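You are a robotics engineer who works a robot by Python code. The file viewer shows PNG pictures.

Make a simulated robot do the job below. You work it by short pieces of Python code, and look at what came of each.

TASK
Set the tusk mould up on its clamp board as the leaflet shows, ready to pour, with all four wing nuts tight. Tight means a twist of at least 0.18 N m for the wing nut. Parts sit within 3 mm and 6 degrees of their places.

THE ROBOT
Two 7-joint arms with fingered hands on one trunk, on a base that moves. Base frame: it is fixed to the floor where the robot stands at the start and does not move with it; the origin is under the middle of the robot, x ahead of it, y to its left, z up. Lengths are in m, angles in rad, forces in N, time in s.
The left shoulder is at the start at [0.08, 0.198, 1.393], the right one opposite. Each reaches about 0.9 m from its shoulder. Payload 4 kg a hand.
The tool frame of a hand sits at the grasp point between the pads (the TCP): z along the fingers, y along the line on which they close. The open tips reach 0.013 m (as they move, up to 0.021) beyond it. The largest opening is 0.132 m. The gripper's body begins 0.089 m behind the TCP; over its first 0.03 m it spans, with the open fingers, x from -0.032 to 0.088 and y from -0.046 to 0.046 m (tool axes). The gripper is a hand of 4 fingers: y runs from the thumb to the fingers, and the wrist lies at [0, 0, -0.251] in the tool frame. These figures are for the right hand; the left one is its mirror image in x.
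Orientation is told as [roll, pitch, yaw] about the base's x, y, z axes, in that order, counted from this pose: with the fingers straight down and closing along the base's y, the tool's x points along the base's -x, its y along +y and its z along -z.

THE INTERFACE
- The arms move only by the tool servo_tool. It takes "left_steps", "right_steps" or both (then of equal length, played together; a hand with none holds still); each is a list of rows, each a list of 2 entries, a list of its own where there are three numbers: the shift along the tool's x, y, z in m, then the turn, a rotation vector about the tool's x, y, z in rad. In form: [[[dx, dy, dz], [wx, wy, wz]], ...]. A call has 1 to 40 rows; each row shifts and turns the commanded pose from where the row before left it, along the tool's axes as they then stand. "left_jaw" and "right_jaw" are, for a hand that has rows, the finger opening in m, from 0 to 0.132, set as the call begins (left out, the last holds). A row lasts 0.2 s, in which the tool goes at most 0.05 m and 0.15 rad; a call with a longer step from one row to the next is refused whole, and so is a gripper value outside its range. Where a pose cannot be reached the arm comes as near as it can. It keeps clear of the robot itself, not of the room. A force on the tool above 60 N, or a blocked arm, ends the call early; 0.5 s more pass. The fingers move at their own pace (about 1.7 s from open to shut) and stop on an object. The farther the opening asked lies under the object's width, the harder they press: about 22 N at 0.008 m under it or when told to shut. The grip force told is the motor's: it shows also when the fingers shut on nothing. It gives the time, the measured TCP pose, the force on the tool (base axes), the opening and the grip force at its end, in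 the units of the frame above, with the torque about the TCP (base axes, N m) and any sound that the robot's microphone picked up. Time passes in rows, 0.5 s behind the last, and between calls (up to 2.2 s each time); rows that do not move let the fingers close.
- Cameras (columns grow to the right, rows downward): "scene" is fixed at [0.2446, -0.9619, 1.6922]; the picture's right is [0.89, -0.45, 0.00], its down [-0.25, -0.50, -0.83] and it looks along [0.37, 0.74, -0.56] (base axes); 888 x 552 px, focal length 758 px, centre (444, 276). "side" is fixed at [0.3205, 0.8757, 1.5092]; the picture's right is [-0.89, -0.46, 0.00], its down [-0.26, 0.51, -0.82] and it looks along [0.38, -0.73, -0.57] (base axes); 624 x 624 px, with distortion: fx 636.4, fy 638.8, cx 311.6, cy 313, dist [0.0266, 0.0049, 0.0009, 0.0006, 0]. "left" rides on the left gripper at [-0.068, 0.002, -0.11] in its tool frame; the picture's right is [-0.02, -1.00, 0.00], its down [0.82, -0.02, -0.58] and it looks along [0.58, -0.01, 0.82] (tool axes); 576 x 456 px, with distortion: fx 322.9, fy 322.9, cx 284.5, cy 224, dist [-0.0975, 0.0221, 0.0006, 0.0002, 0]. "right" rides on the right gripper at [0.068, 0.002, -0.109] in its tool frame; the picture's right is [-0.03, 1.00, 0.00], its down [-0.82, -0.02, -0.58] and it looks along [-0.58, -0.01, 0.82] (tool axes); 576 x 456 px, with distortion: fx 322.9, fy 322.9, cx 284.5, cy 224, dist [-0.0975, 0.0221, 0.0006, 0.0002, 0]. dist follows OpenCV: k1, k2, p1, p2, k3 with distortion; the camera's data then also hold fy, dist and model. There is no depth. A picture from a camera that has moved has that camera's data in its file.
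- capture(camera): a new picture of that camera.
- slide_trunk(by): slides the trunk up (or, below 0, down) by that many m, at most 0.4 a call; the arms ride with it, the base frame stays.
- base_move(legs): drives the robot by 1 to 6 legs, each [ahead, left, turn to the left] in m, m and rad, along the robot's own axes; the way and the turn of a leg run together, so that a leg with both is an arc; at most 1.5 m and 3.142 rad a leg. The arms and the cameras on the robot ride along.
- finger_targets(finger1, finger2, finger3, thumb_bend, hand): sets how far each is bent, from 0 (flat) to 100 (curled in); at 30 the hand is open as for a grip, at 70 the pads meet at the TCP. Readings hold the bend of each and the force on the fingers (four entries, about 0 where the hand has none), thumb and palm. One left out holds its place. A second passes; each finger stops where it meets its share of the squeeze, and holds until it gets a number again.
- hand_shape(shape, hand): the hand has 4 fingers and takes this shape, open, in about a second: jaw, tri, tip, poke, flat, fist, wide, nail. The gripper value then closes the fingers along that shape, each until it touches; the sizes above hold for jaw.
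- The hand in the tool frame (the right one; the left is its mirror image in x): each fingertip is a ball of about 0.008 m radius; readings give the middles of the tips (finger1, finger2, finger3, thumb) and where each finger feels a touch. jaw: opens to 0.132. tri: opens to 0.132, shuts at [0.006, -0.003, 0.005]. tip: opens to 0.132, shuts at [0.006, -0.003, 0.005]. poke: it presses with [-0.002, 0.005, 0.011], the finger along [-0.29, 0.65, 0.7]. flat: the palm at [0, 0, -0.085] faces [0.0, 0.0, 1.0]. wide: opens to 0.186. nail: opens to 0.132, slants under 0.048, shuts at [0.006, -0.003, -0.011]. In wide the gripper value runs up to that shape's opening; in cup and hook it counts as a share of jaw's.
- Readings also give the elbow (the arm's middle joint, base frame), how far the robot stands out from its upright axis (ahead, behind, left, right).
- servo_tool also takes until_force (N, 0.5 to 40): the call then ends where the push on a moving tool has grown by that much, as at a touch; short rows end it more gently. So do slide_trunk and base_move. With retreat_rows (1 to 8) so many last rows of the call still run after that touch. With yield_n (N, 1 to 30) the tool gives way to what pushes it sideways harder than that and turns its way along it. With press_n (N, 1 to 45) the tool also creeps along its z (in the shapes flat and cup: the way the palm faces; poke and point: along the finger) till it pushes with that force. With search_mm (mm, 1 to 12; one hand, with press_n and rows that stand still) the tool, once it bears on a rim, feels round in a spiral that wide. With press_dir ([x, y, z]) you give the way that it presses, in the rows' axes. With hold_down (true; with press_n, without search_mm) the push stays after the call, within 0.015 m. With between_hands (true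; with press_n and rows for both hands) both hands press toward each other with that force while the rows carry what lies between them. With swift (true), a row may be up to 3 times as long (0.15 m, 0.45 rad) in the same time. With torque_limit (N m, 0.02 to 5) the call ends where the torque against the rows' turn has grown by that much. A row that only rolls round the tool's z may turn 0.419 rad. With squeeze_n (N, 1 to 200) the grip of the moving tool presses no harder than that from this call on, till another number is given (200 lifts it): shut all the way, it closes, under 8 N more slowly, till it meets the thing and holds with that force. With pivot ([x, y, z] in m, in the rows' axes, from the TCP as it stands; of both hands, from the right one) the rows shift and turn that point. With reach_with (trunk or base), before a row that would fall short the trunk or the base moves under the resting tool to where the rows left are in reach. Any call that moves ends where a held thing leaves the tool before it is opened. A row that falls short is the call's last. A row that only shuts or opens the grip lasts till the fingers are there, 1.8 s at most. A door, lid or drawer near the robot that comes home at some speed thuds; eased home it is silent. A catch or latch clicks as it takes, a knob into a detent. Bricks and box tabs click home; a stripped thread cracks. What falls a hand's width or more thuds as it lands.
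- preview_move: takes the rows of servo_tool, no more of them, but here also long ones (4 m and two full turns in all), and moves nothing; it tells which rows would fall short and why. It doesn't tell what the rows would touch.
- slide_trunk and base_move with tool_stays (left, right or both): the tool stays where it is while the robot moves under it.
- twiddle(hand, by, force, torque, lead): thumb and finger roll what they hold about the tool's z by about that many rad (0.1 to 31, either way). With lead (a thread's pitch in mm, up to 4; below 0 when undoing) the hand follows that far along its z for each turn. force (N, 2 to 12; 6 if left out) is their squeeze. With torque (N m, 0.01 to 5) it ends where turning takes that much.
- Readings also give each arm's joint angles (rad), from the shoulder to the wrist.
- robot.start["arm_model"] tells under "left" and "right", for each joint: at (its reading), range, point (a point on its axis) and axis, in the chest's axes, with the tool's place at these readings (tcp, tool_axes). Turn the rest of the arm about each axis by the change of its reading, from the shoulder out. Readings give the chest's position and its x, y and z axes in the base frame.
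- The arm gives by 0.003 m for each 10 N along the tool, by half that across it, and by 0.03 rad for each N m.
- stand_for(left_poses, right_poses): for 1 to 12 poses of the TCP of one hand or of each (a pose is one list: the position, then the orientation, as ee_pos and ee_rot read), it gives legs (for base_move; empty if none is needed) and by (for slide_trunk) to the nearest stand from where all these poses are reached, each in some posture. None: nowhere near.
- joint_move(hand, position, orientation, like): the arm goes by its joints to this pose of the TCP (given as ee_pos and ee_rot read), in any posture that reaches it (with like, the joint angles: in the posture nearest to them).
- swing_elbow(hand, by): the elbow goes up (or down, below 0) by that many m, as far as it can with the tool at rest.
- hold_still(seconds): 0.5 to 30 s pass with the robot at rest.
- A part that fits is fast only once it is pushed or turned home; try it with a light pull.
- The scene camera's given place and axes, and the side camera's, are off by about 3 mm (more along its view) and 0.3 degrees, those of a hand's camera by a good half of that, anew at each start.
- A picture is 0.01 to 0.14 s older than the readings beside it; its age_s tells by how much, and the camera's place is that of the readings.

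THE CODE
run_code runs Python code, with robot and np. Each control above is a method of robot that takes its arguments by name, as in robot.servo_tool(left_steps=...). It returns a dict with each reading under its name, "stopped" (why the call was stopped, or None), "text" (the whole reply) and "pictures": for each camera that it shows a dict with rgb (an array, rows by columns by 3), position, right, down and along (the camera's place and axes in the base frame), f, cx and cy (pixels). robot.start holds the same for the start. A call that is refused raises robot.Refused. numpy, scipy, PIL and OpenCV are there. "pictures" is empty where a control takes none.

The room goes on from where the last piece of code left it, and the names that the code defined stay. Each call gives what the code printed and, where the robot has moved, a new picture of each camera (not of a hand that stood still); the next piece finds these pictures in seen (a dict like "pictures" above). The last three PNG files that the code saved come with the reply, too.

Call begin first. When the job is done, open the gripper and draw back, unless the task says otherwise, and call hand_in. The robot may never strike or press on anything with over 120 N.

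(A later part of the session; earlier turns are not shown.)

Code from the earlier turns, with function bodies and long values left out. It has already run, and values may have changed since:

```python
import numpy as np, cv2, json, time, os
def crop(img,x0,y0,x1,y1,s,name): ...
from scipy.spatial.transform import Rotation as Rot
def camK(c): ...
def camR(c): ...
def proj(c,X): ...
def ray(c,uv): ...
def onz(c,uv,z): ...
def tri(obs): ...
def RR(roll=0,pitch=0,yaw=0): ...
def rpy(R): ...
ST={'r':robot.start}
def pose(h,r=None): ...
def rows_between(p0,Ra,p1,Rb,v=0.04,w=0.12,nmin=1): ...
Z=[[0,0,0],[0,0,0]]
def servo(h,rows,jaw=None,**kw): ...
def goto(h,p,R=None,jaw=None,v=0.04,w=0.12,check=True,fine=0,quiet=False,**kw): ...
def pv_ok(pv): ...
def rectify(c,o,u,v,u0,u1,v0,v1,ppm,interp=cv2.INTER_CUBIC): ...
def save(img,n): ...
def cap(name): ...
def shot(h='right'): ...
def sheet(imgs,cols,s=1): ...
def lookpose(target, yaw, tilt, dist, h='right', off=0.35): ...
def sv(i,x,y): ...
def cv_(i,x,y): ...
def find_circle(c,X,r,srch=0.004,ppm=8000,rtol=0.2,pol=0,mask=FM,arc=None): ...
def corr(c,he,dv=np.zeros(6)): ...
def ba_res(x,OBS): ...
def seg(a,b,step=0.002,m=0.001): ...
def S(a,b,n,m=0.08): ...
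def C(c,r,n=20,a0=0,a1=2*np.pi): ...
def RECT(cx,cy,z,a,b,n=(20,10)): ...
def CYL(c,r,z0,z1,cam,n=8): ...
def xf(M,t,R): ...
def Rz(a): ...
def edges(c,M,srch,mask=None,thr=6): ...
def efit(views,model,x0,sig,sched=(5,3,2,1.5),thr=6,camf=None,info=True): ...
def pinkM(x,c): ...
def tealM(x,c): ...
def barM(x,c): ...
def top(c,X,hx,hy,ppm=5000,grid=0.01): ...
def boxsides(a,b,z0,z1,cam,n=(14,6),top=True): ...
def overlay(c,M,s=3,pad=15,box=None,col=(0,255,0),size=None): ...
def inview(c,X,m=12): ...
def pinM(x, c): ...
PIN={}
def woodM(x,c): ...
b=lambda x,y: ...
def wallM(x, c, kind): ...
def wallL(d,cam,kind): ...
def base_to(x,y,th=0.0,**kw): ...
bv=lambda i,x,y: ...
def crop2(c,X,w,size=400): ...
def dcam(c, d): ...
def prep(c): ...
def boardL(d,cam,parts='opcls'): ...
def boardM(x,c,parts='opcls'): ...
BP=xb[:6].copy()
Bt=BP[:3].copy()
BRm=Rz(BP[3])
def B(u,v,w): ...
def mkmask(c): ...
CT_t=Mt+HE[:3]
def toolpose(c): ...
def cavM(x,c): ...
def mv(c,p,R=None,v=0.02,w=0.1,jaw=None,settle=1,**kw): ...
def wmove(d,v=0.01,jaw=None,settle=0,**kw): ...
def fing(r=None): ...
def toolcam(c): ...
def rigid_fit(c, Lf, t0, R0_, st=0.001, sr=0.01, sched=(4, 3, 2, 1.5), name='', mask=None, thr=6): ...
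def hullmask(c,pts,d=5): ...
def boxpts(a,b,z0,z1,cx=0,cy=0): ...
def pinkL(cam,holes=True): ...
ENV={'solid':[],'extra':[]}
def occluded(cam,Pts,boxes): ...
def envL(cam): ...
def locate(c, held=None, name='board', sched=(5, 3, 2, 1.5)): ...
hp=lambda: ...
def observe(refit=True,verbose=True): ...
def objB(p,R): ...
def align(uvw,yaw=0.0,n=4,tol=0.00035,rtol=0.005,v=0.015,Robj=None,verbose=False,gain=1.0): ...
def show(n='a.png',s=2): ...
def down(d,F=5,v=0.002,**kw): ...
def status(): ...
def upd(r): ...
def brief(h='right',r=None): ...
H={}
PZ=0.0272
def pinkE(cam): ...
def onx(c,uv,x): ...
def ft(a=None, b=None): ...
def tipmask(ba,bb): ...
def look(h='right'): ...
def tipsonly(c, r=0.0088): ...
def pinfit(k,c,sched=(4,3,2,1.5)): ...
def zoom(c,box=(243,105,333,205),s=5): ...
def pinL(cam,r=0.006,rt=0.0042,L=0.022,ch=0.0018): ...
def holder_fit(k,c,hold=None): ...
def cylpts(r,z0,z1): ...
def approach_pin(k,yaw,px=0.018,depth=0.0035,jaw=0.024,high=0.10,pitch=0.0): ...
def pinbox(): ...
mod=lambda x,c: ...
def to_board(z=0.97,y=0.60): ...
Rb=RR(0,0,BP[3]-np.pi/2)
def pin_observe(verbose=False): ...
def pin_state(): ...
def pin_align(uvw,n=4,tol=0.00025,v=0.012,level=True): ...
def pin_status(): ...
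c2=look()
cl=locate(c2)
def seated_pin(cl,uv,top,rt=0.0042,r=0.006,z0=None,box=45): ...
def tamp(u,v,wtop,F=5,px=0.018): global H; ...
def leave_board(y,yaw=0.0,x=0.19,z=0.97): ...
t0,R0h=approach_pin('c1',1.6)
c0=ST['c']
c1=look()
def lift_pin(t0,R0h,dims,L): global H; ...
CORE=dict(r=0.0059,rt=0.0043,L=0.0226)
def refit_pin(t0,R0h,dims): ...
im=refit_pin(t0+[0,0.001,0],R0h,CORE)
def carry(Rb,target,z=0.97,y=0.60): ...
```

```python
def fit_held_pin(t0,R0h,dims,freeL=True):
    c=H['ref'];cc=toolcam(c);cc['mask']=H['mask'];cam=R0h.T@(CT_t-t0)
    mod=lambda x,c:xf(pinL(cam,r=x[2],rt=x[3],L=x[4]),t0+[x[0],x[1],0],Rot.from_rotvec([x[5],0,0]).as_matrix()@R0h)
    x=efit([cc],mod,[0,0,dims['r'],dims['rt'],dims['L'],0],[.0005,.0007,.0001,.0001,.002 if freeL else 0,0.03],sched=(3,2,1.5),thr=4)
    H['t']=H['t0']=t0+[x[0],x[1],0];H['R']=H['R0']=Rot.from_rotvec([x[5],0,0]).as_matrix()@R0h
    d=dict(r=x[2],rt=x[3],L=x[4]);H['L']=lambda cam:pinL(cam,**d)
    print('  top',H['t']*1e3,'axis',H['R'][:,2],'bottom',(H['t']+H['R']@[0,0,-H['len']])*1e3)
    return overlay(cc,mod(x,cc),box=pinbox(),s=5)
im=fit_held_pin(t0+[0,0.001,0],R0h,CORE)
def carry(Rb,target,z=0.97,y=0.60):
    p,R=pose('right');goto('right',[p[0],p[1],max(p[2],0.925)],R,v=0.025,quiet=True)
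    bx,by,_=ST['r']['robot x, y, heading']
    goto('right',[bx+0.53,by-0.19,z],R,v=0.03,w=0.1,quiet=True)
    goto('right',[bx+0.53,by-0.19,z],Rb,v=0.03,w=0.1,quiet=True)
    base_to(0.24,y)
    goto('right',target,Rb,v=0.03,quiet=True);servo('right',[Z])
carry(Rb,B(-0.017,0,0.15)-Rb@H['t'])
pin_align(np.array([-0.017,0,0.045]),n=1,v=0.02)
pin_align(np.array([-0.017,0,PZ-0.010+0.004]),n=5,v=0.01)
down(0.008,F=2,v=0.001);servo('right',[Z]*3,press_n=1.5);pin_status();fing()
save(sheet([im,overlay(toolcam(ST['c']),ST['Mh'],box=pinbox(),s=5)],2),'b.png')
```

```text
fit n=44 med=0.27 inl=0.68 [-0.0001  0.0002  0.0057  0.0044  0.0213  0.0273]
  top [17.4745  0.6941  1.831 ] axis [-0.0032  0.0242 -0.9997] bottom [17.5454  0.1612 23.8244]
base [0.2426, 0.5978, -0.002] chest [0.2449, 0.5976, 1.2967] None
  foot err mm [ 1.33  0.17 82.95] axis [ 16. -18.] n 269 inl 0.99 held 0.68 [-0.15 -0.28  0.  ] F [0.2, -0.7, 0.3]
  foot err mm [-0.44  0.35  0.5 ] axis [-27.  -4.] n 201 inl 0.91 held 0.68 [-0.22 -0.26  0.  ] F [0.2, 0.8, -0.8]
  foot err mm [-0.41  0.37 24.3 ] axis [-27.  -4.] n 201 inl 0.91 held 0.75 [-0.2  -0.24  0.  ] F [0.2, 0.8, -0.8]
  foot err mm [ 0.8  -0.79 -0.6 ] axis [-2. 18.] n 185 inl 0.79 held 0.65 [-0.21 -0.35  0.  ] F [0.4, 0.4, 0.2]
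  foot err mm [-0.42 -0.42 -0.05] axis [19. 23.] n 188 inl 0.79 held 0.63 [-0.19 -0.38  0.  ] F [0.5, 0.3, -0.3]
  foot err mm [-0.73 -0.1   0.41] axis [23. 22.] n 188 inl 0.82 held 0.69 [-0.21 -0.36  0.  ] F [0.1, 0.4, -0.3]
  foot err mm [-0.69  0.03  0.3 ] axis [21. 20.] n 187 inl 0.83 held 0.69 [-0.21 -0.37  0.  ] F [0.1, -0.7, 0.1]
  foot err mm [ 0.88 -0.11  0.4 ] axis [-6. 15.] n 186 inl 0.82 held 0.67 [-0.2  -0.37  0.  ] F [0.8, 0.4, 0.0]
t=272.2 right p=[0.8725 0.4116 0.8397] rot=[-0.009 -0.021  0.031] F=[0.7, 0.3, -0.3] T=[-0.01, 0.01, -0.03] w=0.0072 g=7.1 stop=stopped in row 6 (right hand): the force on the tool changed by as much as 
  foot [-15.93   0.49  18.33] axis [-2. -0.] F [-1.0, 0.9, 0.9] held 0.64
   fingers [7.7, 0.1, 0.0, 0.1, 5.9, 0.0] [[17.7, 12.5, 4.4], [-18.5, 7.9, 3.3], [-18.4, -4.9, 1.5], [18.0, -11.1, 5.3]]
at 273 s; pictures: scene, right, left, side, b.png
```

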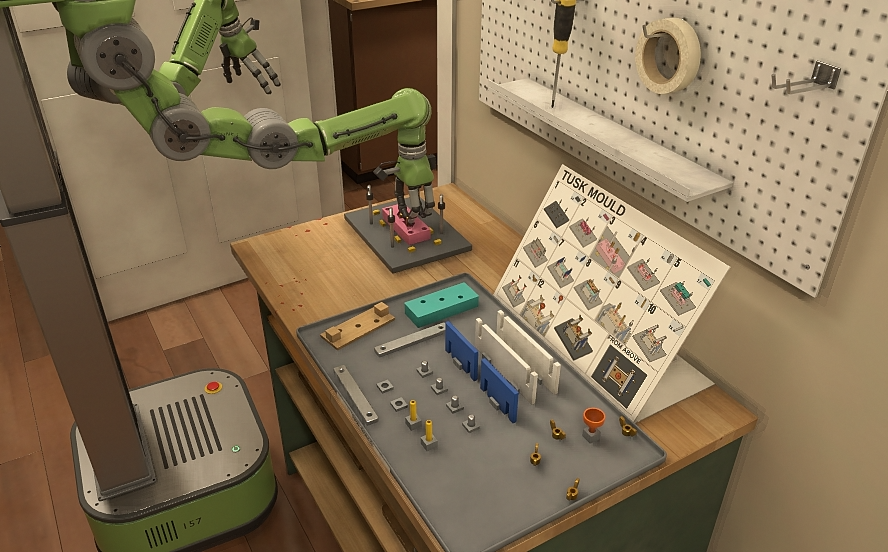

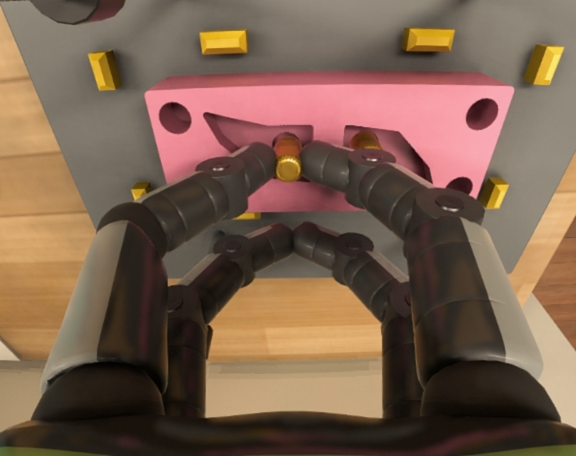

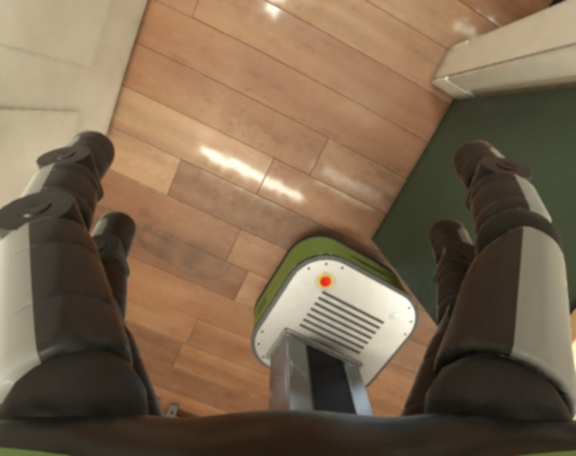

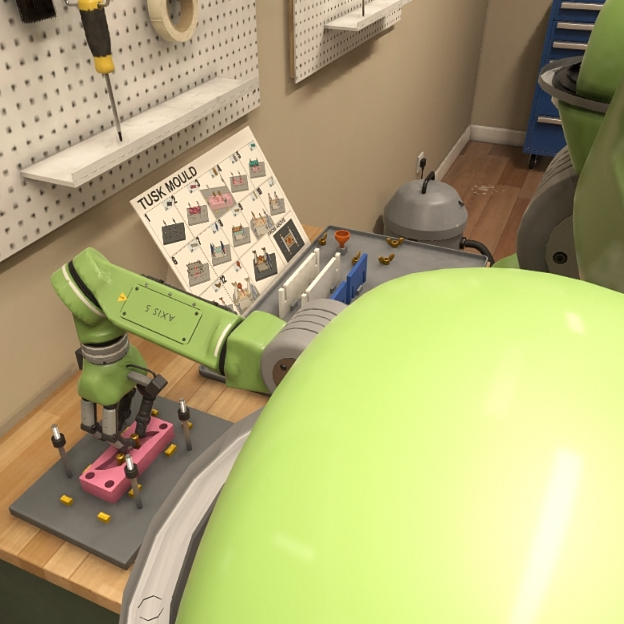

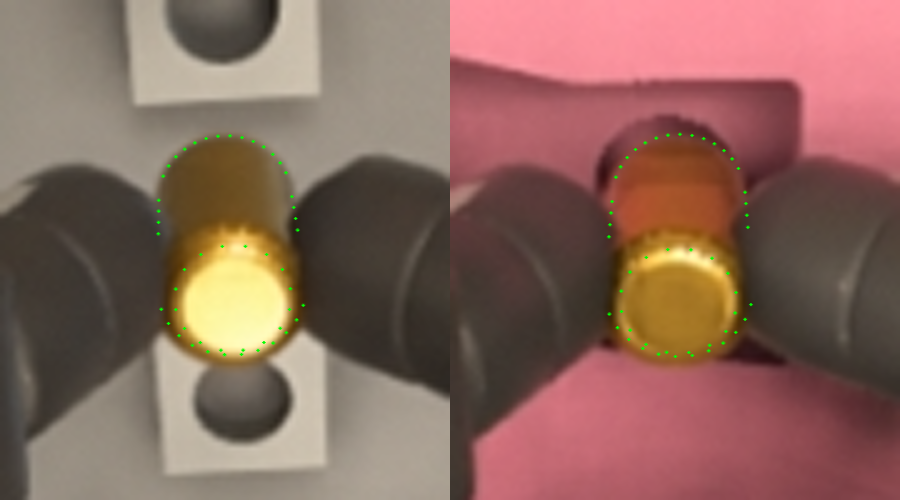

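```python
def nudge(uvw,state,n=12,tol=0.0003,tolz=0.0006,g=0.6,mx=0.0008):
    log=[]
    for i in range(n+1):
        p,R,bot=state()[:3];e=bot-uvw;log.append(np.round(e*1e3,1).tolist())
        ok=np.linalg.norm(e[:2])<tol and abs(e[2])<tolz
        if ok or i==n: break
        d=-g*e;d[2]=d[2] if abs(e[2])>tolz*0.6 else 0
        d=np.clip(d,-mx,mx)
        servo('right',[[(R.T@BRm@d).tolist(),[0,0,0]],Z])
    print('  nudge',ok,log);return ok
ok=nudge(np.array([-0.017,0,0.0188]),pin_state)
im1=overlay(toolcam(ST['c']),ST['Mh'],box=pinbox(),s=5)
if ok:
    servo('right',[Z,Z],0.018);brief();c1=look()
    wmove([0,0,0.02],v=0.005,settle=1);cl=locate(look())
    save(sheet([im1,zoom(c1),seated_pin(cl,(-0.017,0),0.033)],3),'a.png')
```

```text
nudge True [[1.1, 0.5, -0.5], [1.0, 0.5, -0.5], [-0.1, -0.4, -0.3], [-0.1, -0.5, -0.3], [-0.1, -0.3, -0.1], [-0.4, -0.3, 0.1], [0.1, -0.1, 0.1]]
t=278.0 right p=[0.8723 0.4116 0.8393] rot=[-0.009 -0.022  0.03 ] F=[0.12, -0.06, -0.04] T=[0.0, 0.0, -0.02] w=0.0165 g=0.1 stop=
  board n=214 med=0.23 inl=0.86 d(mm)=[-0.85  0.5  -0.06] r(mrad)=[0.2 1.9 1.1]
  seated pin [-16.82   0.    32.76] inl 0.69
at 279 s; pictures: scene, right, side, a.png
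```

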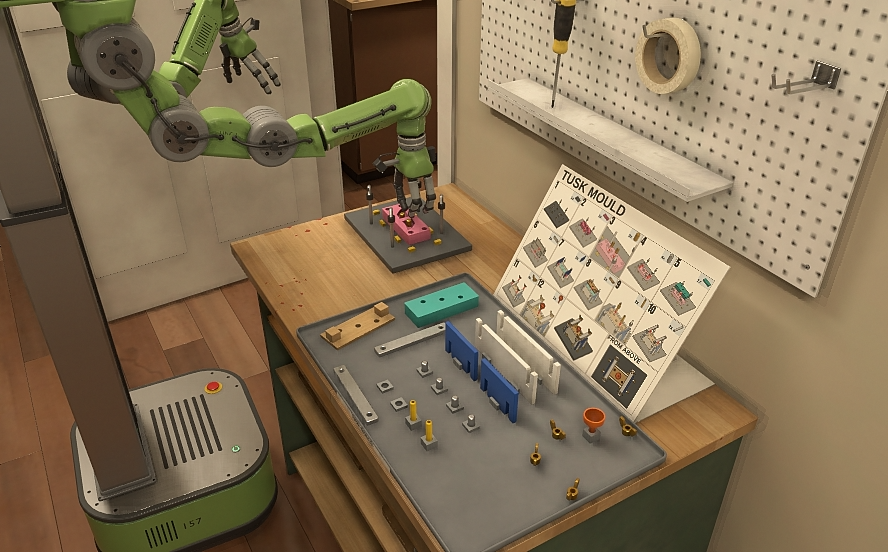

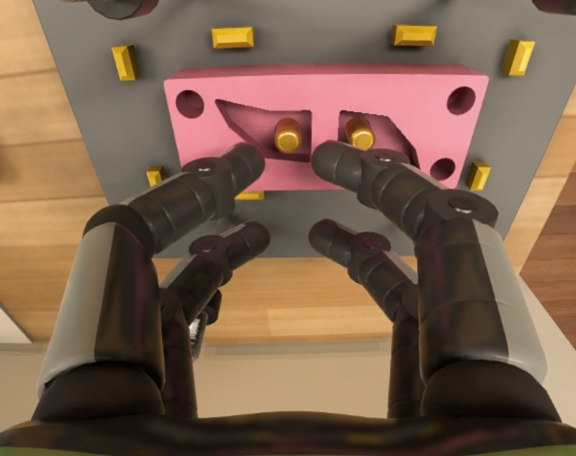

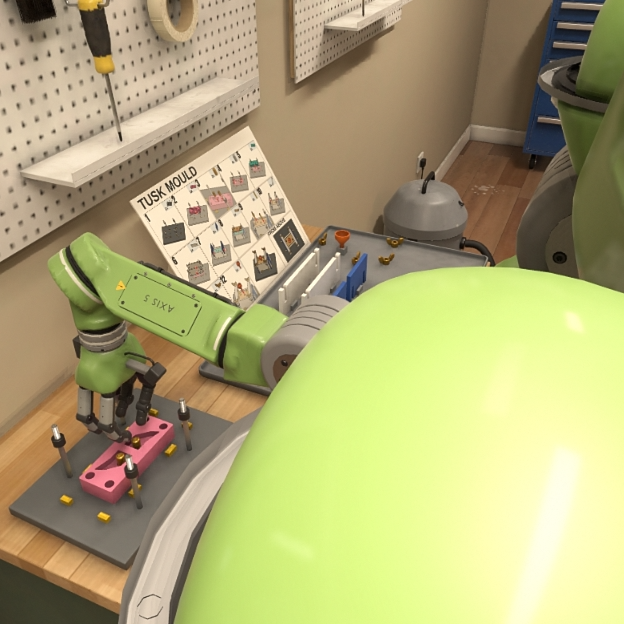

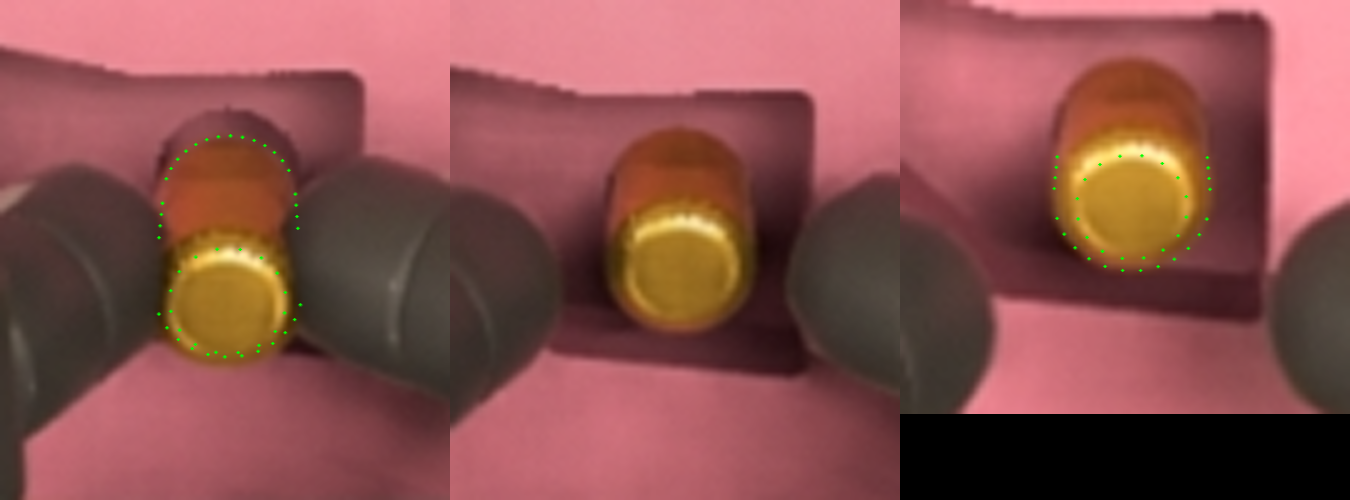

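```python
tamp(-0.017,0,0.034)
ENV['solid'].append(((-0.023,-0.006,0),(-0.011,0.006,0.033)))
DOW=dict(r=0.0059,rt=0.0044,L=0.0235)
def lift_pin(t0,R0h,dims,L,up=0.012):
    global H
    wmove([0,0,up],v=0.003);wmove([0,0,0.05],v=0.015,settle=1);c=look();fing()
    H={'t':t0,'R':R0h,'pts':cylpts(dims['r']+0.0003,-L,0),'mask':tipsonly(c,0.0075),'len':L,'ref':c,
       'st':np.array([.0003,.0004,0]),'sr':np.array([0.01,0.005,0]),'sched':(3,2,1.5)}
    return fit_held_pin(t0,R0h,dims)
def get_pin(k,dims,L,yaw=0,px=0.018,pitch=0,depth=0.0035,sq=7,up=0.012,jaw=0.024):
    t0,R0h=approach_pin(k,yaw,px=px,pitch=pitch,depth=depth,jaw=jaw);c0=ST['c']
    servo('right',[Z],0.002,squeeze_n=sq);servo('right',[Z,Z]);brief();c1=look()
    im=lift_pin(t0,R0h,dims,L,up);b=pinbox()
    return sheet([zoom(c0,b),zoom(c1,b),im],3)
leave_board(0.02)
save(get_pin('d1',DOW,0.024,px=-0.018),'a.png')
```

```text
t=283.0 right p=[0.8733 0.4115 0.8441] rot=[-0.01  -0.022  0.03 ] F=[0.5, -0.1, 0.3] T=[0.0, 0.0, -0.01] w=0.0001 g=4.7 stop=stopped in row 5 (right hand): the force on the tool changed by as much as 
t=284.3 right p=[0.8733 0.4113 0.8437] rot=[-0.01  -0.022  0.03 ] F=[-0.29, -0.08, 3.86] T=[-0.01, 0.06, -0.01] w=0.0001 g=5.1 stop=
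  tips at [-16.5  -0.1  41.4]
base [0.1869, 0.0187, -0.004] chest [0.1913, 0.0203, 1.3051] None
  pin [ 0.6921 -0.1848  0.8067] in tool [-17.55  -2.09  46.01] n 59 inl 0.88
  pin [ 0.6917 -0.1848  0.8071] in tool [-18.22   0.12  15.85] n 54 inl 0.83
  pin [ 0.6915 -0.1856  0.8073] in tool [-17.17   0.52   0.75] n 56 inl 0.82
  pin [ 0.6903 -0.1856  0.8072] in tool [-17.62   0.52   1.35] n 59 inl 0.83
  pin [ 0.6919 -0.1844  0.8064] in tool [-17.95  -0.39   2.44] n 59 inl 0.83
  pin [ 0.6921 -0.1848  0.8081] in tool [-18.56  -0.41   1.95] n 58 inl 0.79
t=298.4 right p=[ 0.6734 -0.1842  0.8098] rot=[-0.002 -0.004  0.001] F=[-0.3, -0.8, 0.4] T=[0.04, 0.01, 0.0] w=0.023 g=0.0 stop=
t=300.3 right p=[ 0.6735 -0.1842  0.8098] rot=[-0.002 -0.004  0.001] F=[-0.1, -0.04, -0.26] T=[0.01, 0.02, -0.02] w=0.0026 g=6.8 stop=
   fingers [0.1, 6.8, 6.7, 0.0, 0.1, 0.0] [[17.2, 6.2, 4.5], [-18.1, 11.0, 4.9], [-18.4, -11.1, 4.9], [18.8, -5.6, 4.3]]
  fit n=39 med=0.11 inl=0.82 [-0.0017  0.0004  0.0059  0.0043  0.0251 -0.0009]
  top [-20.2592  -0.0199   1.955 ] axis [-0.0038 -0.0032 -1.    ] bottom [-20.1672   0.0558  25.9547]
at 303 s; pictures: scene, right, left, side, a.png
```

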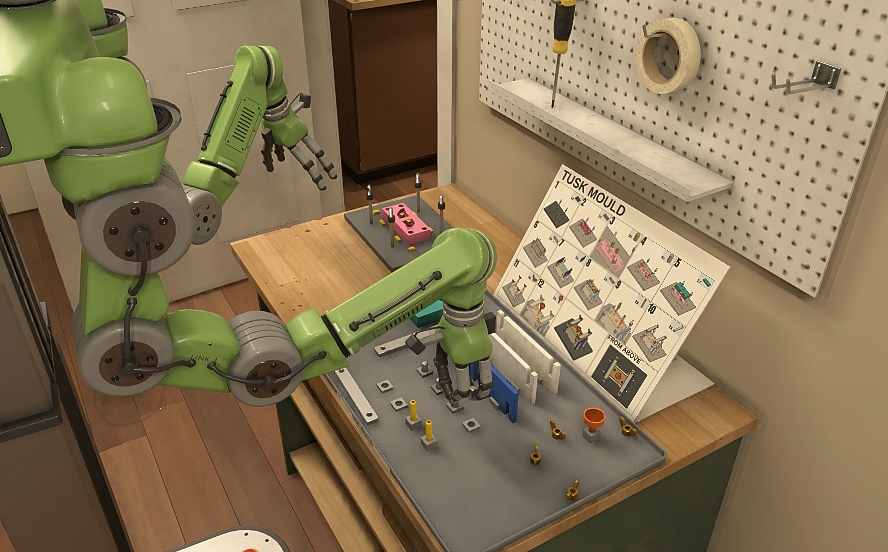

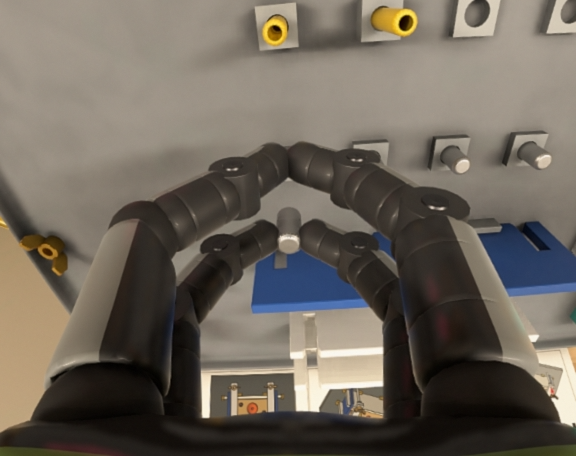

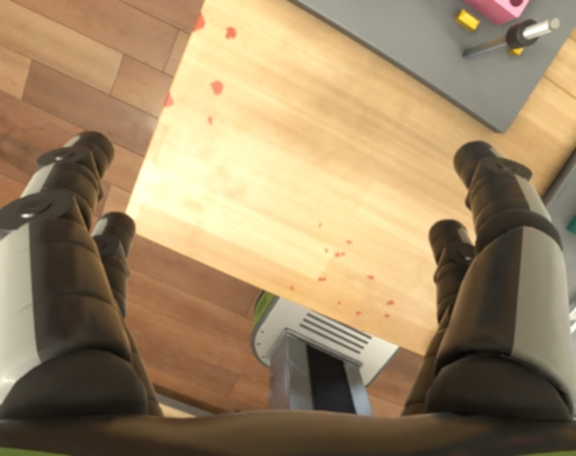

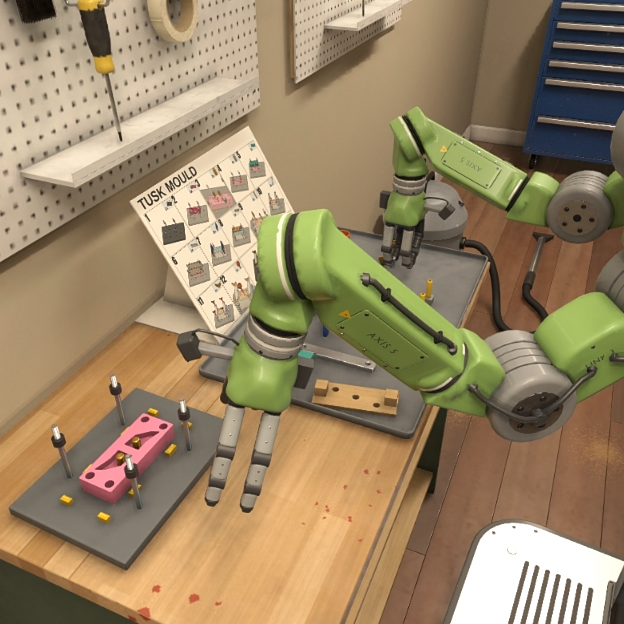

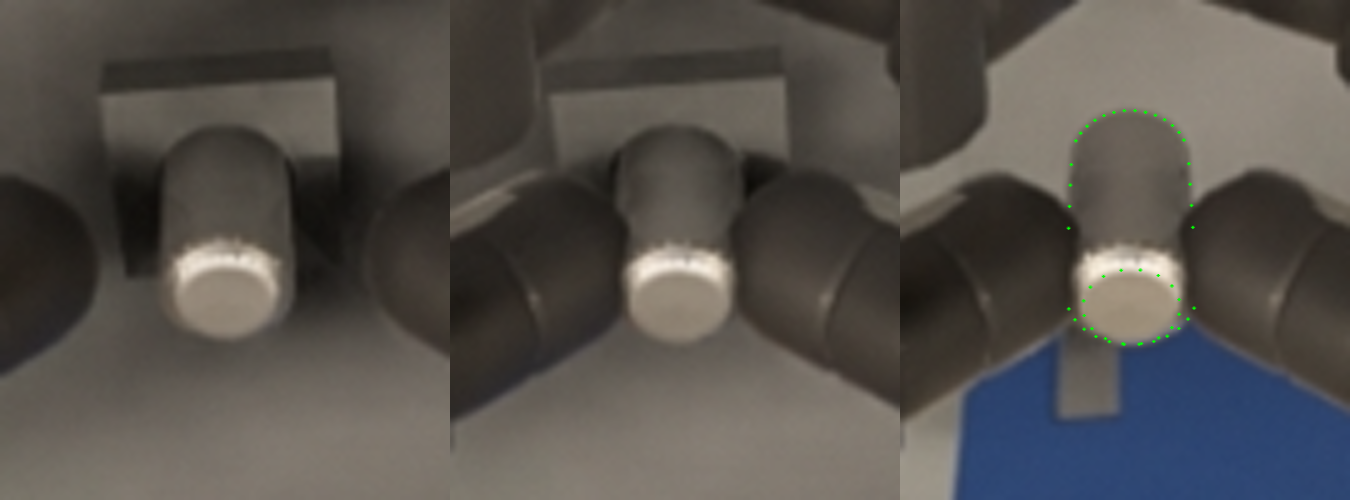

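```python
def fit_held_pin(t0,R0h,dims,L0):
    # t0: top as estimated before the grip; L0: its height above the tray floor. The foot's height is kept.
    c=H['ref'];cc=toolcam(c);cc['mask']=H['mask'];cam=R0h.T@(CT_t-t0);f0=t0+R0h@[0,0,-L0]
    def P_(x):
        R=Rot.from_rotvec([x[5],0,0]).as_matrix()@R0h;return f0+R0h@[x[0],x[1],0]+R@[0,0,x[4]],R
    mod=lambda x,c:xf(pinL(cam,r=x[2],rt=x[3],L=x[4],**dims.get('kw',{})),*P_(x))
    x=efit([cc],mod,[0,0,dims['r'],dims['rt'],dims['L'],0],[.0007,.0007,.0001,.0001,.001,0.03],sched=(4,3,2,1.5),thr=4)
    H['t'],H['R']=P_(x);H['t0'],H['R0']=P_(x);H['len']=x[4];H['pts']=cylpts(dims['r']+0.0003,-x[4],0)
    d=dict(r=x[2],rt=x[3],L=x[4],**dims.get('kw',{}));H['L']=lambda cam:pinL(cam,**d)
    print('  top',H['t']*1e3,'axis',H['R'][:,2],'foot',(H['t']+H['R']@[0,0,-H['len']])*1e3)
    return overlay(cc,mod(x,cc),box=pinbox(),s=5)
def get_pin(k,dims,yaw=0,px=0.018,pitch=0,depth=0.0035,sq=7,up=0.012,jaw=0.024):
    global H
    t0,R0h=approach_pin(k,yaw,px=px,pitch=pitch,depth=depth,jaw=jaw);c0=ST['c']
    servo('right',[Z],0.002,squeeze_n=sq);servo('right',[Z,Z]);brief();c1=look()
    wmove([0,0,up],v=0.003);wmove([0,0,0.05],v=0.015,settle=1);c=look();fing()
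    H={'mask':tipsonly(c,0.0075),'ref':c,'st':np.array([.0003,.0004,0]),'sr':np.array([0.01,0.005,0]),'sched':(3,2,1.5),'pre':(t0,R0h)}
    im=fit_held_pin(t0,R0h,dims,PIN[k][2]-0.783);b=pinbox()
    return sheet([zoom(c0,b),zoom(c1,b),im],3)
DOW['L']=0.0245
im=fit_held_pin(np.array([-0.01856,-0.00041,0.00195]),H['R'],DOW,PIN['d1'][2]-0.783)
def foot(): return H['t']+H['R']@[0,0,-H['len']]
def insert_pin(u,v,wtop,Rb,depth=0.016,F=3,hi=0.13,gap=0.002):
    carry(Rb,B(u,v,hi)-Rb@foot())
    pin_align(np.array([u,v,wtop+0.022]),n=1,v=0.02)
    pin_align(np.array([u,v,wtop+gap+0.0005]),n=1,v=0.01,level=False)
    ok=nudge(np.array([u,v,wtop+gap]),pin_state,tol=0.00035,tolz=0.001)
    down(depth+gap,F=F,v=0.0015);b=pin_status();fing();return b
b=insert_pin(-0.06,-0.017,PZ,Rb)
save(sheet([im,overlay(toolcam(ST['c']),ST['Mh'],box=pinbox(),s=5)],2),'a.png')
```

```text
fit n=43 med=0.12 inl=0.81 [ 0.0005  0.0004  0.0058  0.0042  0.0248 -0.0055]
  top [-19.1134  -0.1293   0.4899] axis [-0.0038 -0.0087 -1.    ] foot [-19.0182   0.0861  25.3175]
base [0.2384, 0.5975, -0.002] chest [0.2417, 0.5994, 1.3021] None
  foot err mm [ 1.22 -1.87 81.62] axis [-13.   7.] n 327 inl 0.91 held 0.69 [ 0.06 -0.07  0.  ] F [-0.2, 0.3, -0.1]
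  foot err mm [-0.43 -0.34 -0.22] axis [-14.   3.] n 273 inl 0.88 held 0.80 [0.09 0.04 0.  ] F [0.0, -0.6, -0.2]
  foot err mm [-0.43 -0.34 19.27] axis [-14.   2.] n 272 inl 0.89 held 0.71 [0.08 0.04 0.  ] F [0.0, -0.6, -0.2]
  foot err mm [-0.4   0.18 -0.05] axis [-17.  -3.] n 221 inl 0.78 held 0.83 [ 0.05 -0.08  0.  ] F [0.3, 0.8, -0.6]
  nudge True [[-0.4, 0.2, 0.4], [-0.4, 0.0, 0.5], [-0.4, -0.0, 0.5], [0.3, -0.2, 0.7], [0.3, 0.1, -0.2]]
t=319.5 right p=[0.8546 0.3678 0.8385] rot=[ 0.    -0.004  0.034] F=[-0.1, 0.6, 0.3] T=[0.02, -0.02, 0.01] w=0.0026 g=7.2 stop=stopped in row 12 (right hand): the force on the tool changed by as much as
  foot [-59.6 -16.5  16.6] axis [-26.   0.] F [-0.1, 0.6, 0.3] held 0.77
   fingers [0.0, 7.0, 6.8, 0.0, 0.0, 0.1] [[17.2, 6.2, 4.5], [-18.1, 11.0, 4.9], [-18.4, -11.1, 4.9], [18.8, -5.6, 4.3]]
at 319 s; pictures: scene, right, left, side, a.png
```

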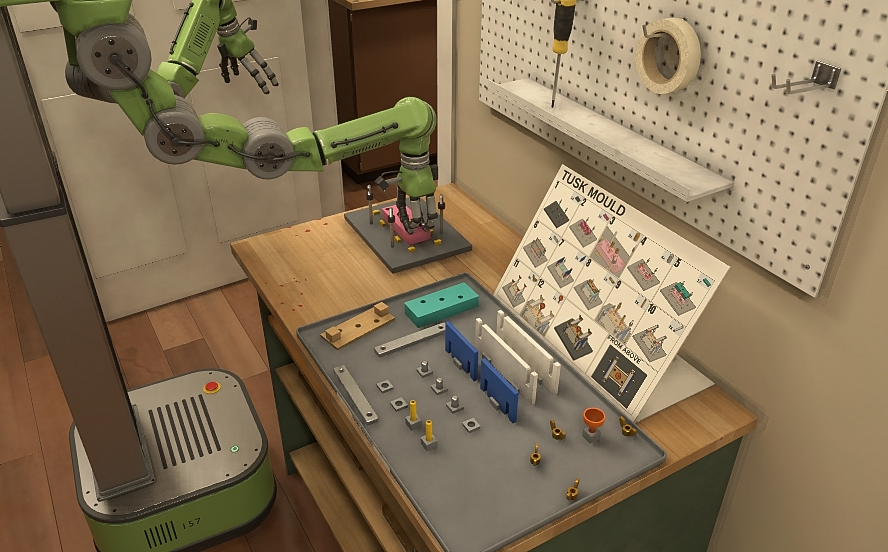

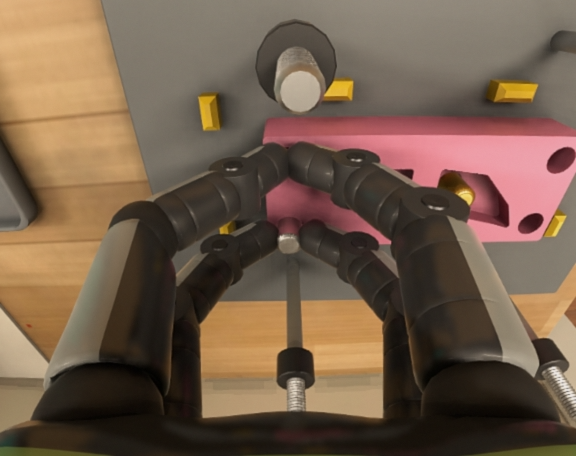

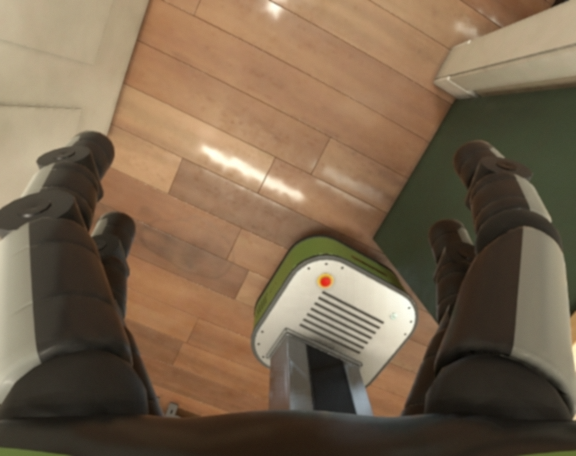

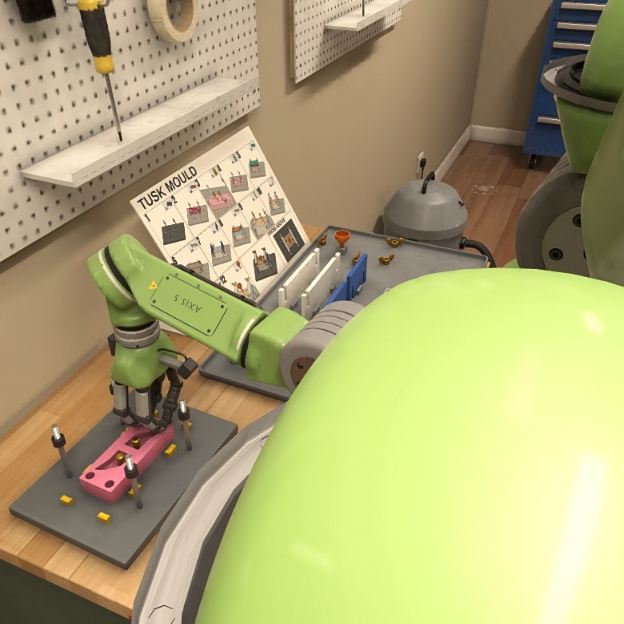

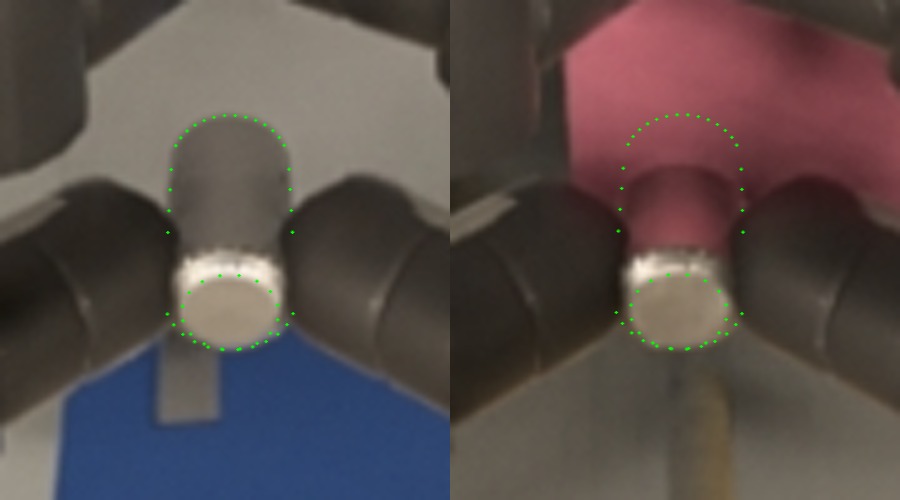

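```python
def release_pin(u,v,wtop,px,rt=0.0044,F=5):
    servo('right',[Z,Z],0.019);wmove([0,0,0.022],v=0.005,settle=1);cl=locate(look(),name='')
    im=seated_pin(cl,(u,v),wtop,rt=rt)
    tamp(u,v,wtop+0.002,px=px,F=F);return im
i1=release_pin(-0.06,-0.017,0.039,-0.018)
ENV['solid'].append(((-0.0665,-0.0235,0),(-0.0535,-0.0105,0.039)))
leave_board(0.06)
i2=get_pin('d2',DOW,px=-0.018)
b=insert_pin(0.06,-0.017,PZ,Rb)
save(sheet([i1,overlay(toolcam(ST['c']),ST['Mh'],box=pinbox(),s=5)],2),'a.png');save(i2,'b.png')
```

```text
seated pin [-60.51 -17.    36.51] inl 0.47
t=326.5 right p=[0.8553 0.3662 0.8465] rot=[ 0.    -0.004  0.034] F=[-0.2, -0.2, 0.7] T=[-0.01, 0.0, 0.0] w=0.0 g=7.0 stop=stopped in row 8 (right hand): the force on the tool changed by as much as 
t=327.5 right p=[0.8555 0.3663 0.846 ] rot=[ 0.001 -0.006  0.032] F=[-0.15, -0.17, 3.97] T=[-0.01, -0.05, 0.01] w=0.0 g=5.3 stop=
  tips at [-60.3 -18.   44.1]
base [0.1944, 0.0641, 0.002] chest [0.1977, 0.0678, 1.3071] None
  pin [ 0.6886 -0.1331  0.8064] in tool [-18.15  -0.87  48.02] n 57 inl 0.91
  pin [ 0.6887 -0.1343  0.8069] in tool [-16.89   0.23  15.35] n 51 inl 0.90
  pin [ 0.6881 -0.1329  0.8066] in tool [-18.9    0.19   1.45] n 57 inl 0.82
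  pin [ 0.6891 -0.1327  0.8067] in tool [-18.19  -0.32   2.07] n 57 inl 0.79
t=340.4 right p=[ 0.6706 -0.1311  0.8091] rot=[ 0.     0.001 -0.002] F=[-0.5, -0.4, -0.5] T=[0.02, 0.01, 0.0] w=0.0237 g=0.1 stop=
t=342.4 right p=[ 0.671  -0.1315  0.8088] rot=[ 0.     0.001 -0.002] F=[-0.14, -0.2, -0.28] T=[0.03, 0.0, 0.0] w=0.0026 g=7.1 stop=
   fingers [0.0, 6.7, 6.6, 0.0, 0.0, 0.0] [[18.8, 6.1, 3.8], [-17.6, 11.1, 5.1], [-17.4, -12.4, 5.5], [17.9, -6.2, 4.2]]
  fit n=44 med=0.11 inl=0.77 [0.0001 0.0001 0.0058 0.0044 0.0248 0.0299]
  top [-18.3309   0.5287   0.7867] axis [ 0.0006  0.0305 -0.9995] foot [-18.3467  -0.2273  25.5526]
base [0.239, 0.5988, 0.002] chest [0.242, 0.5982, 1.302] None
  foot err mm [ 0.32 -0.54 80.65] axis [ 4. -8.] n 315 inl 0.86 held 0.88 [-0.15 -0.64  0.  ] F [0.1, -0.2, 0.2]
  foot err mm [0.88 0.26 0.89] axis [21.  4.] n 252 inl 0.76 held 0.76 [ 0.11 -0.48  0.  ] F [-0.4, 0.0, 0.1]
  foot err mm [ 0.85  0.26 20.39] axis [28.  2.] n 252 inl 0.77 held 0.76 [ 0.07 -0.34  0.  ] F [-0.4, 0.0, 0.1]
  foot err mm [-0.39 -0.22  0.15] axis [22. -2.] n 225 inl 0.69 held 0.77 [ 0.06 -0.14  0.  ] F [-0.5, -0.3, 0.0]
  nudge True [[-0.4, -0.2, 0.6], [-0.4, -0.1, 0.4], [-0.4, -0.1, 0.4], [-0.1, 0.2, -0.5]]
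t=360.6 right p=[0.8518 0.4878 0.8377] rot=[-0.002  0.001  0.027] F=[-0.4, -0.8, 0.5] T=[0.03, 0.01, 0.01] w=0.0023 g=7.1 stop=stopped in row 11 (right hand): the force on the tool changed by as much as
  foot [ 60.15 -17.87  16.62] axis [36. -1.] F [-0.4, -0.8, 0.5] held 0.61
   fingers [0.1, 7.1, 7.2, 0.0, 0.1, 0.0] [[18.8, 6.1, 3.8], [-17.6, 11.1, 5.1], [-18.1, -11.2, 4.8], [17.9, -6.2, 4.2]]
at 361 s; pictures: scene, right, side, a.png, b.png
```

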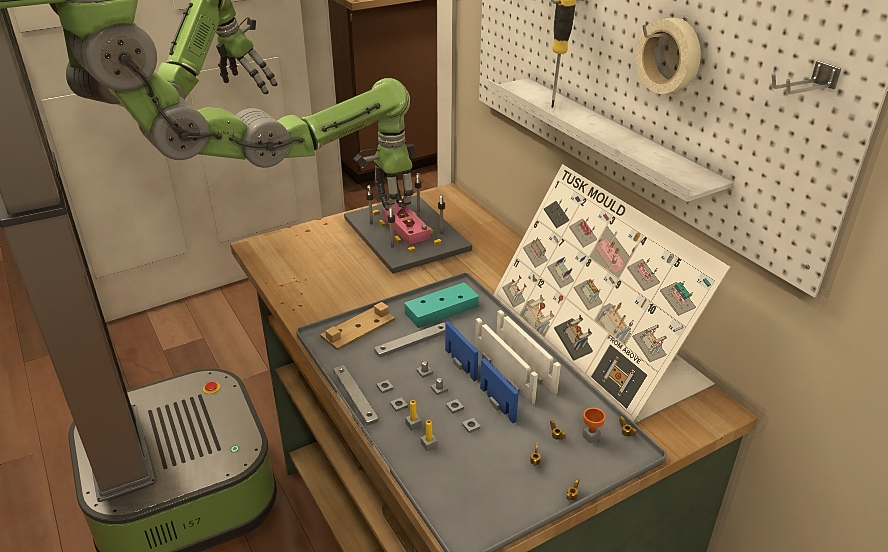

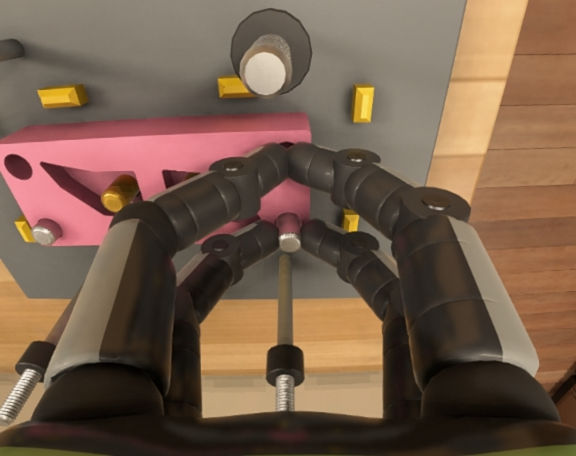

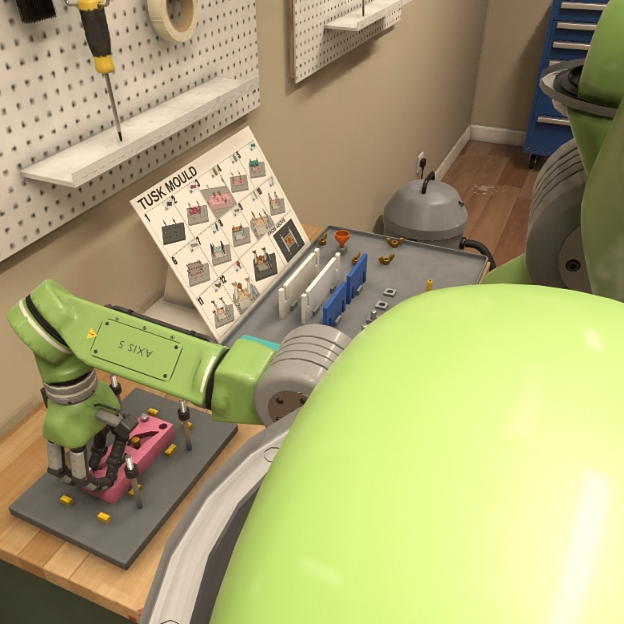

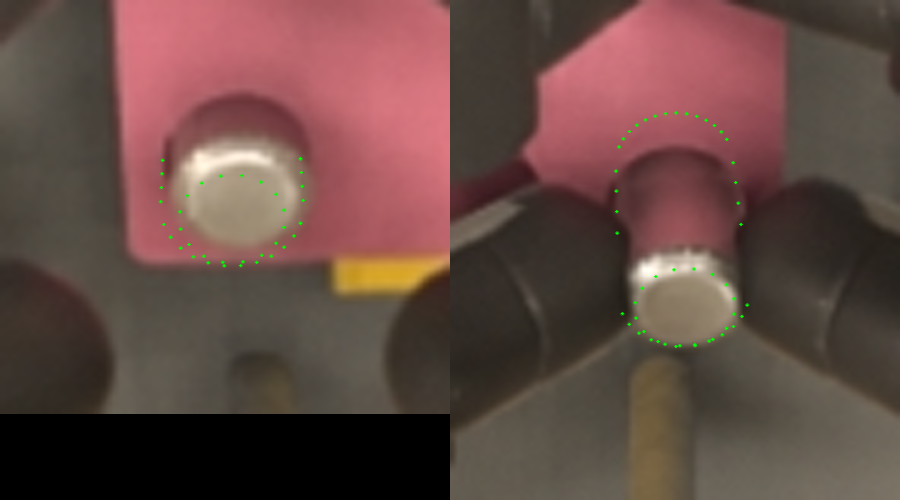

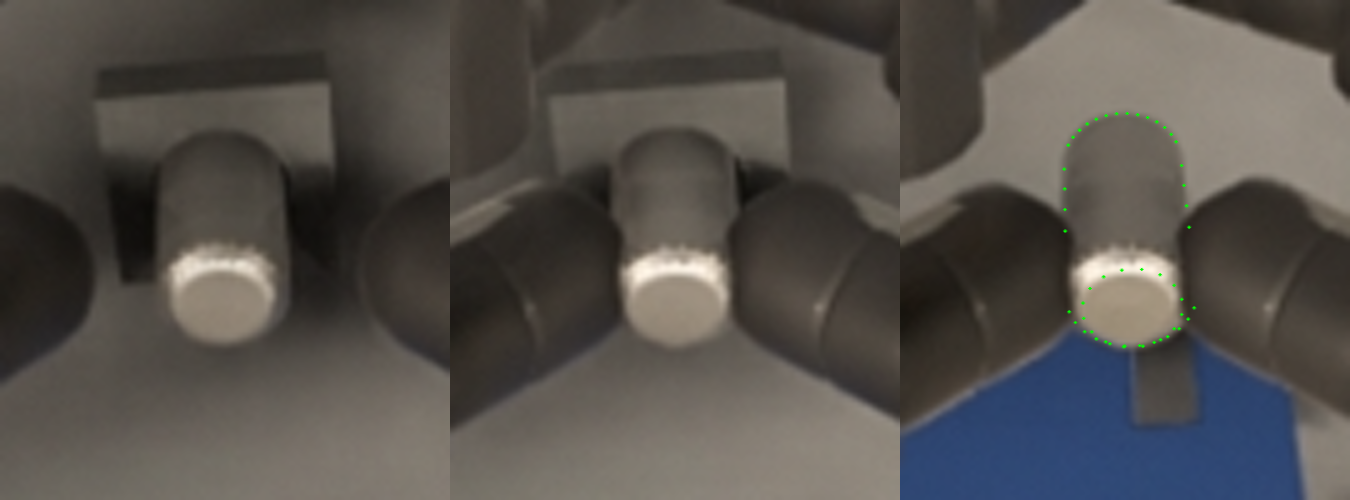

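```python
i1=release_pin(0.06,-0.017,0.035,-0.018)
ENV['solid'].append(((0.0535,-0.0235,0),(0.0665,-0.0105,0.036)))
leave_board(0.11)
i2=get_pin('d3',DOW,px=0.018,pitch=-0.1)
Rb2=RR(0,-0.1,BP[3]-np.pi/2)
b=insert_pin(-0.06,0.017,PZ,Rb2,depth=0.008)
save(sheet([i1,overlay(toolcam(ST['c']),ST['Mh'],box=pinbox(),s=5)],2),'a.png');save(i2,'b.png')
```

```text
seated pin [ 60.64 -16.97  33.02] inl 0.50
t=367.1 right p=[0.8518 0.4884 0.8459] rot=[-0.002  0.     0.027] F=[0.1, 0.2, -0.7] T=[0.02, 0.02, 0.02] w=0.0 g=7.2 stop=stopped in row 5 (right hand): the force on the tool changed by as much as 
t=368.0 right p=[0.8532 0.4873 0.8448] rot=[-0.002 -0.003  0.028] F=[-0.26, -0.01, 4.06] T=[0.02, -0.07, 0.01] w=0.0 g=7.2 stop=
  tips at [ 60.5 -17.9  45.2]
base [0.1894, 0.1124, 0.002] chest [0.1927, 0.1104, 1.3025] None
  pin [ 0.6861 -0.0813  0.8061] in tool [22.92 -2.61 48.52] n 57 inl 0.82
  pin [ 0.6855 -0.0807  0.8067] in tool [18.92 -0.47 14.62] n 57 inl 0.86
  pin [ 0.6851 -0.0811  0.8064] in tool [18.34  0.97  1.68] n 57 inl 0.84
  pin [ 0.6854 -0.0801  0.8075] in tool [17.42 -0.42  1.51] n 56 inl 0.84
t=380.1 right p=[ 0.7029 -0.0795  0.8105] rot=[ 0.004 -0.105 -0.001] F=[0.0, 0.3, 0.1] T=[-0.03, 0.0, 0.01] w=0.0237 g=0.1 stop=
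t=381.9 right p=[ 0.7029 -0.0796  0.8103] rot=[ 0.004 -0.103 -0.001] F=[0.1, 0.11, -0.04] T=[-0.01, 0.03, -0.01] w=0.0045 g=7.2 stop=
   fingers [7.1, 0.0, 0.1, 0.1, 7.2, 0.0] [[17.5, 10.9, 5.0], [-17.9, 6.7, 4.1], [-17.6, -4.3, 4.0], [17.8, -11.5, 5.3]]
  fit n=40 med=0.19 inl=0.68 [ 0.0006  0.0002  0.0058  0.0044  0.0247 -0.0234]
  top [16.7067 -0.8427  0.6289] axis [-0.1047 -0.0186 -0.9943] foot [19.2957 -0.3822 25.2252]
base [0.2401, 0.6097, -0.001] chest [0.2415, 0.6049, 1.2977] None
  foot err mm [ 2.94 -0.23 81.38] axis [-13.  -7.] n 319 inl 0.95 held 0.74 [-0.07  0.16  0.  ] F [0.3, 0.2, -0.2]
  foot err mm [-1.42  0.17  0.03] axis [-10.  -8.] n 240 inl 0.90 held 0.72 [0.   0.22 0.  ] F [0.1, -0.2, -0.6]
  foot err mm [-1.43  0.16 19.53] axis [-9. -6.] n 240 inl 0.90 held 0.70 [0.04 0.23 0.  ] F [0.1, -0.2, -0.6]
  foot err mm [ 0.58 -0.38 -0.35] axis [-1. 21.] n 215 inl 0.88 held 0.82 [0.68 0.45 0.  ] F [0.3, 0.4, -0.2]
  nudge True [[0.6, -0.4, 0.2], [0.5, -0.2, 0.2], [0.6, -0.1, 0.3], [-0.3, 0.5, 0.6], [0.4, 0.6, -0.3], [0.0, -0.2, -0.2]]
t=399.8 right p=[0.8571 0.3689 0.8437] rot=[-0.002 -0.101  0.026] F=[0.0, -0.2, 1.1] T=[-0.02, -0.06, 0.02] w=0.0045 g=6.9 stop=
  foot [-59.91  14.88  20.41] axis [-24.  75.] F [0.0, -0.2, 1.1] held 0.71
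   fingers [7.0, 0.1, 0.0, 0.0, 6.6, 0.0] [[17.5, 10.9, 5.0], [-17.9, 6.7, 4.1], [-17.6, -4.3, 4.0], [17.8, -11.5, 5.3]]
at 400 s; pictures: scene, right, left, side, a.png, b.png
```

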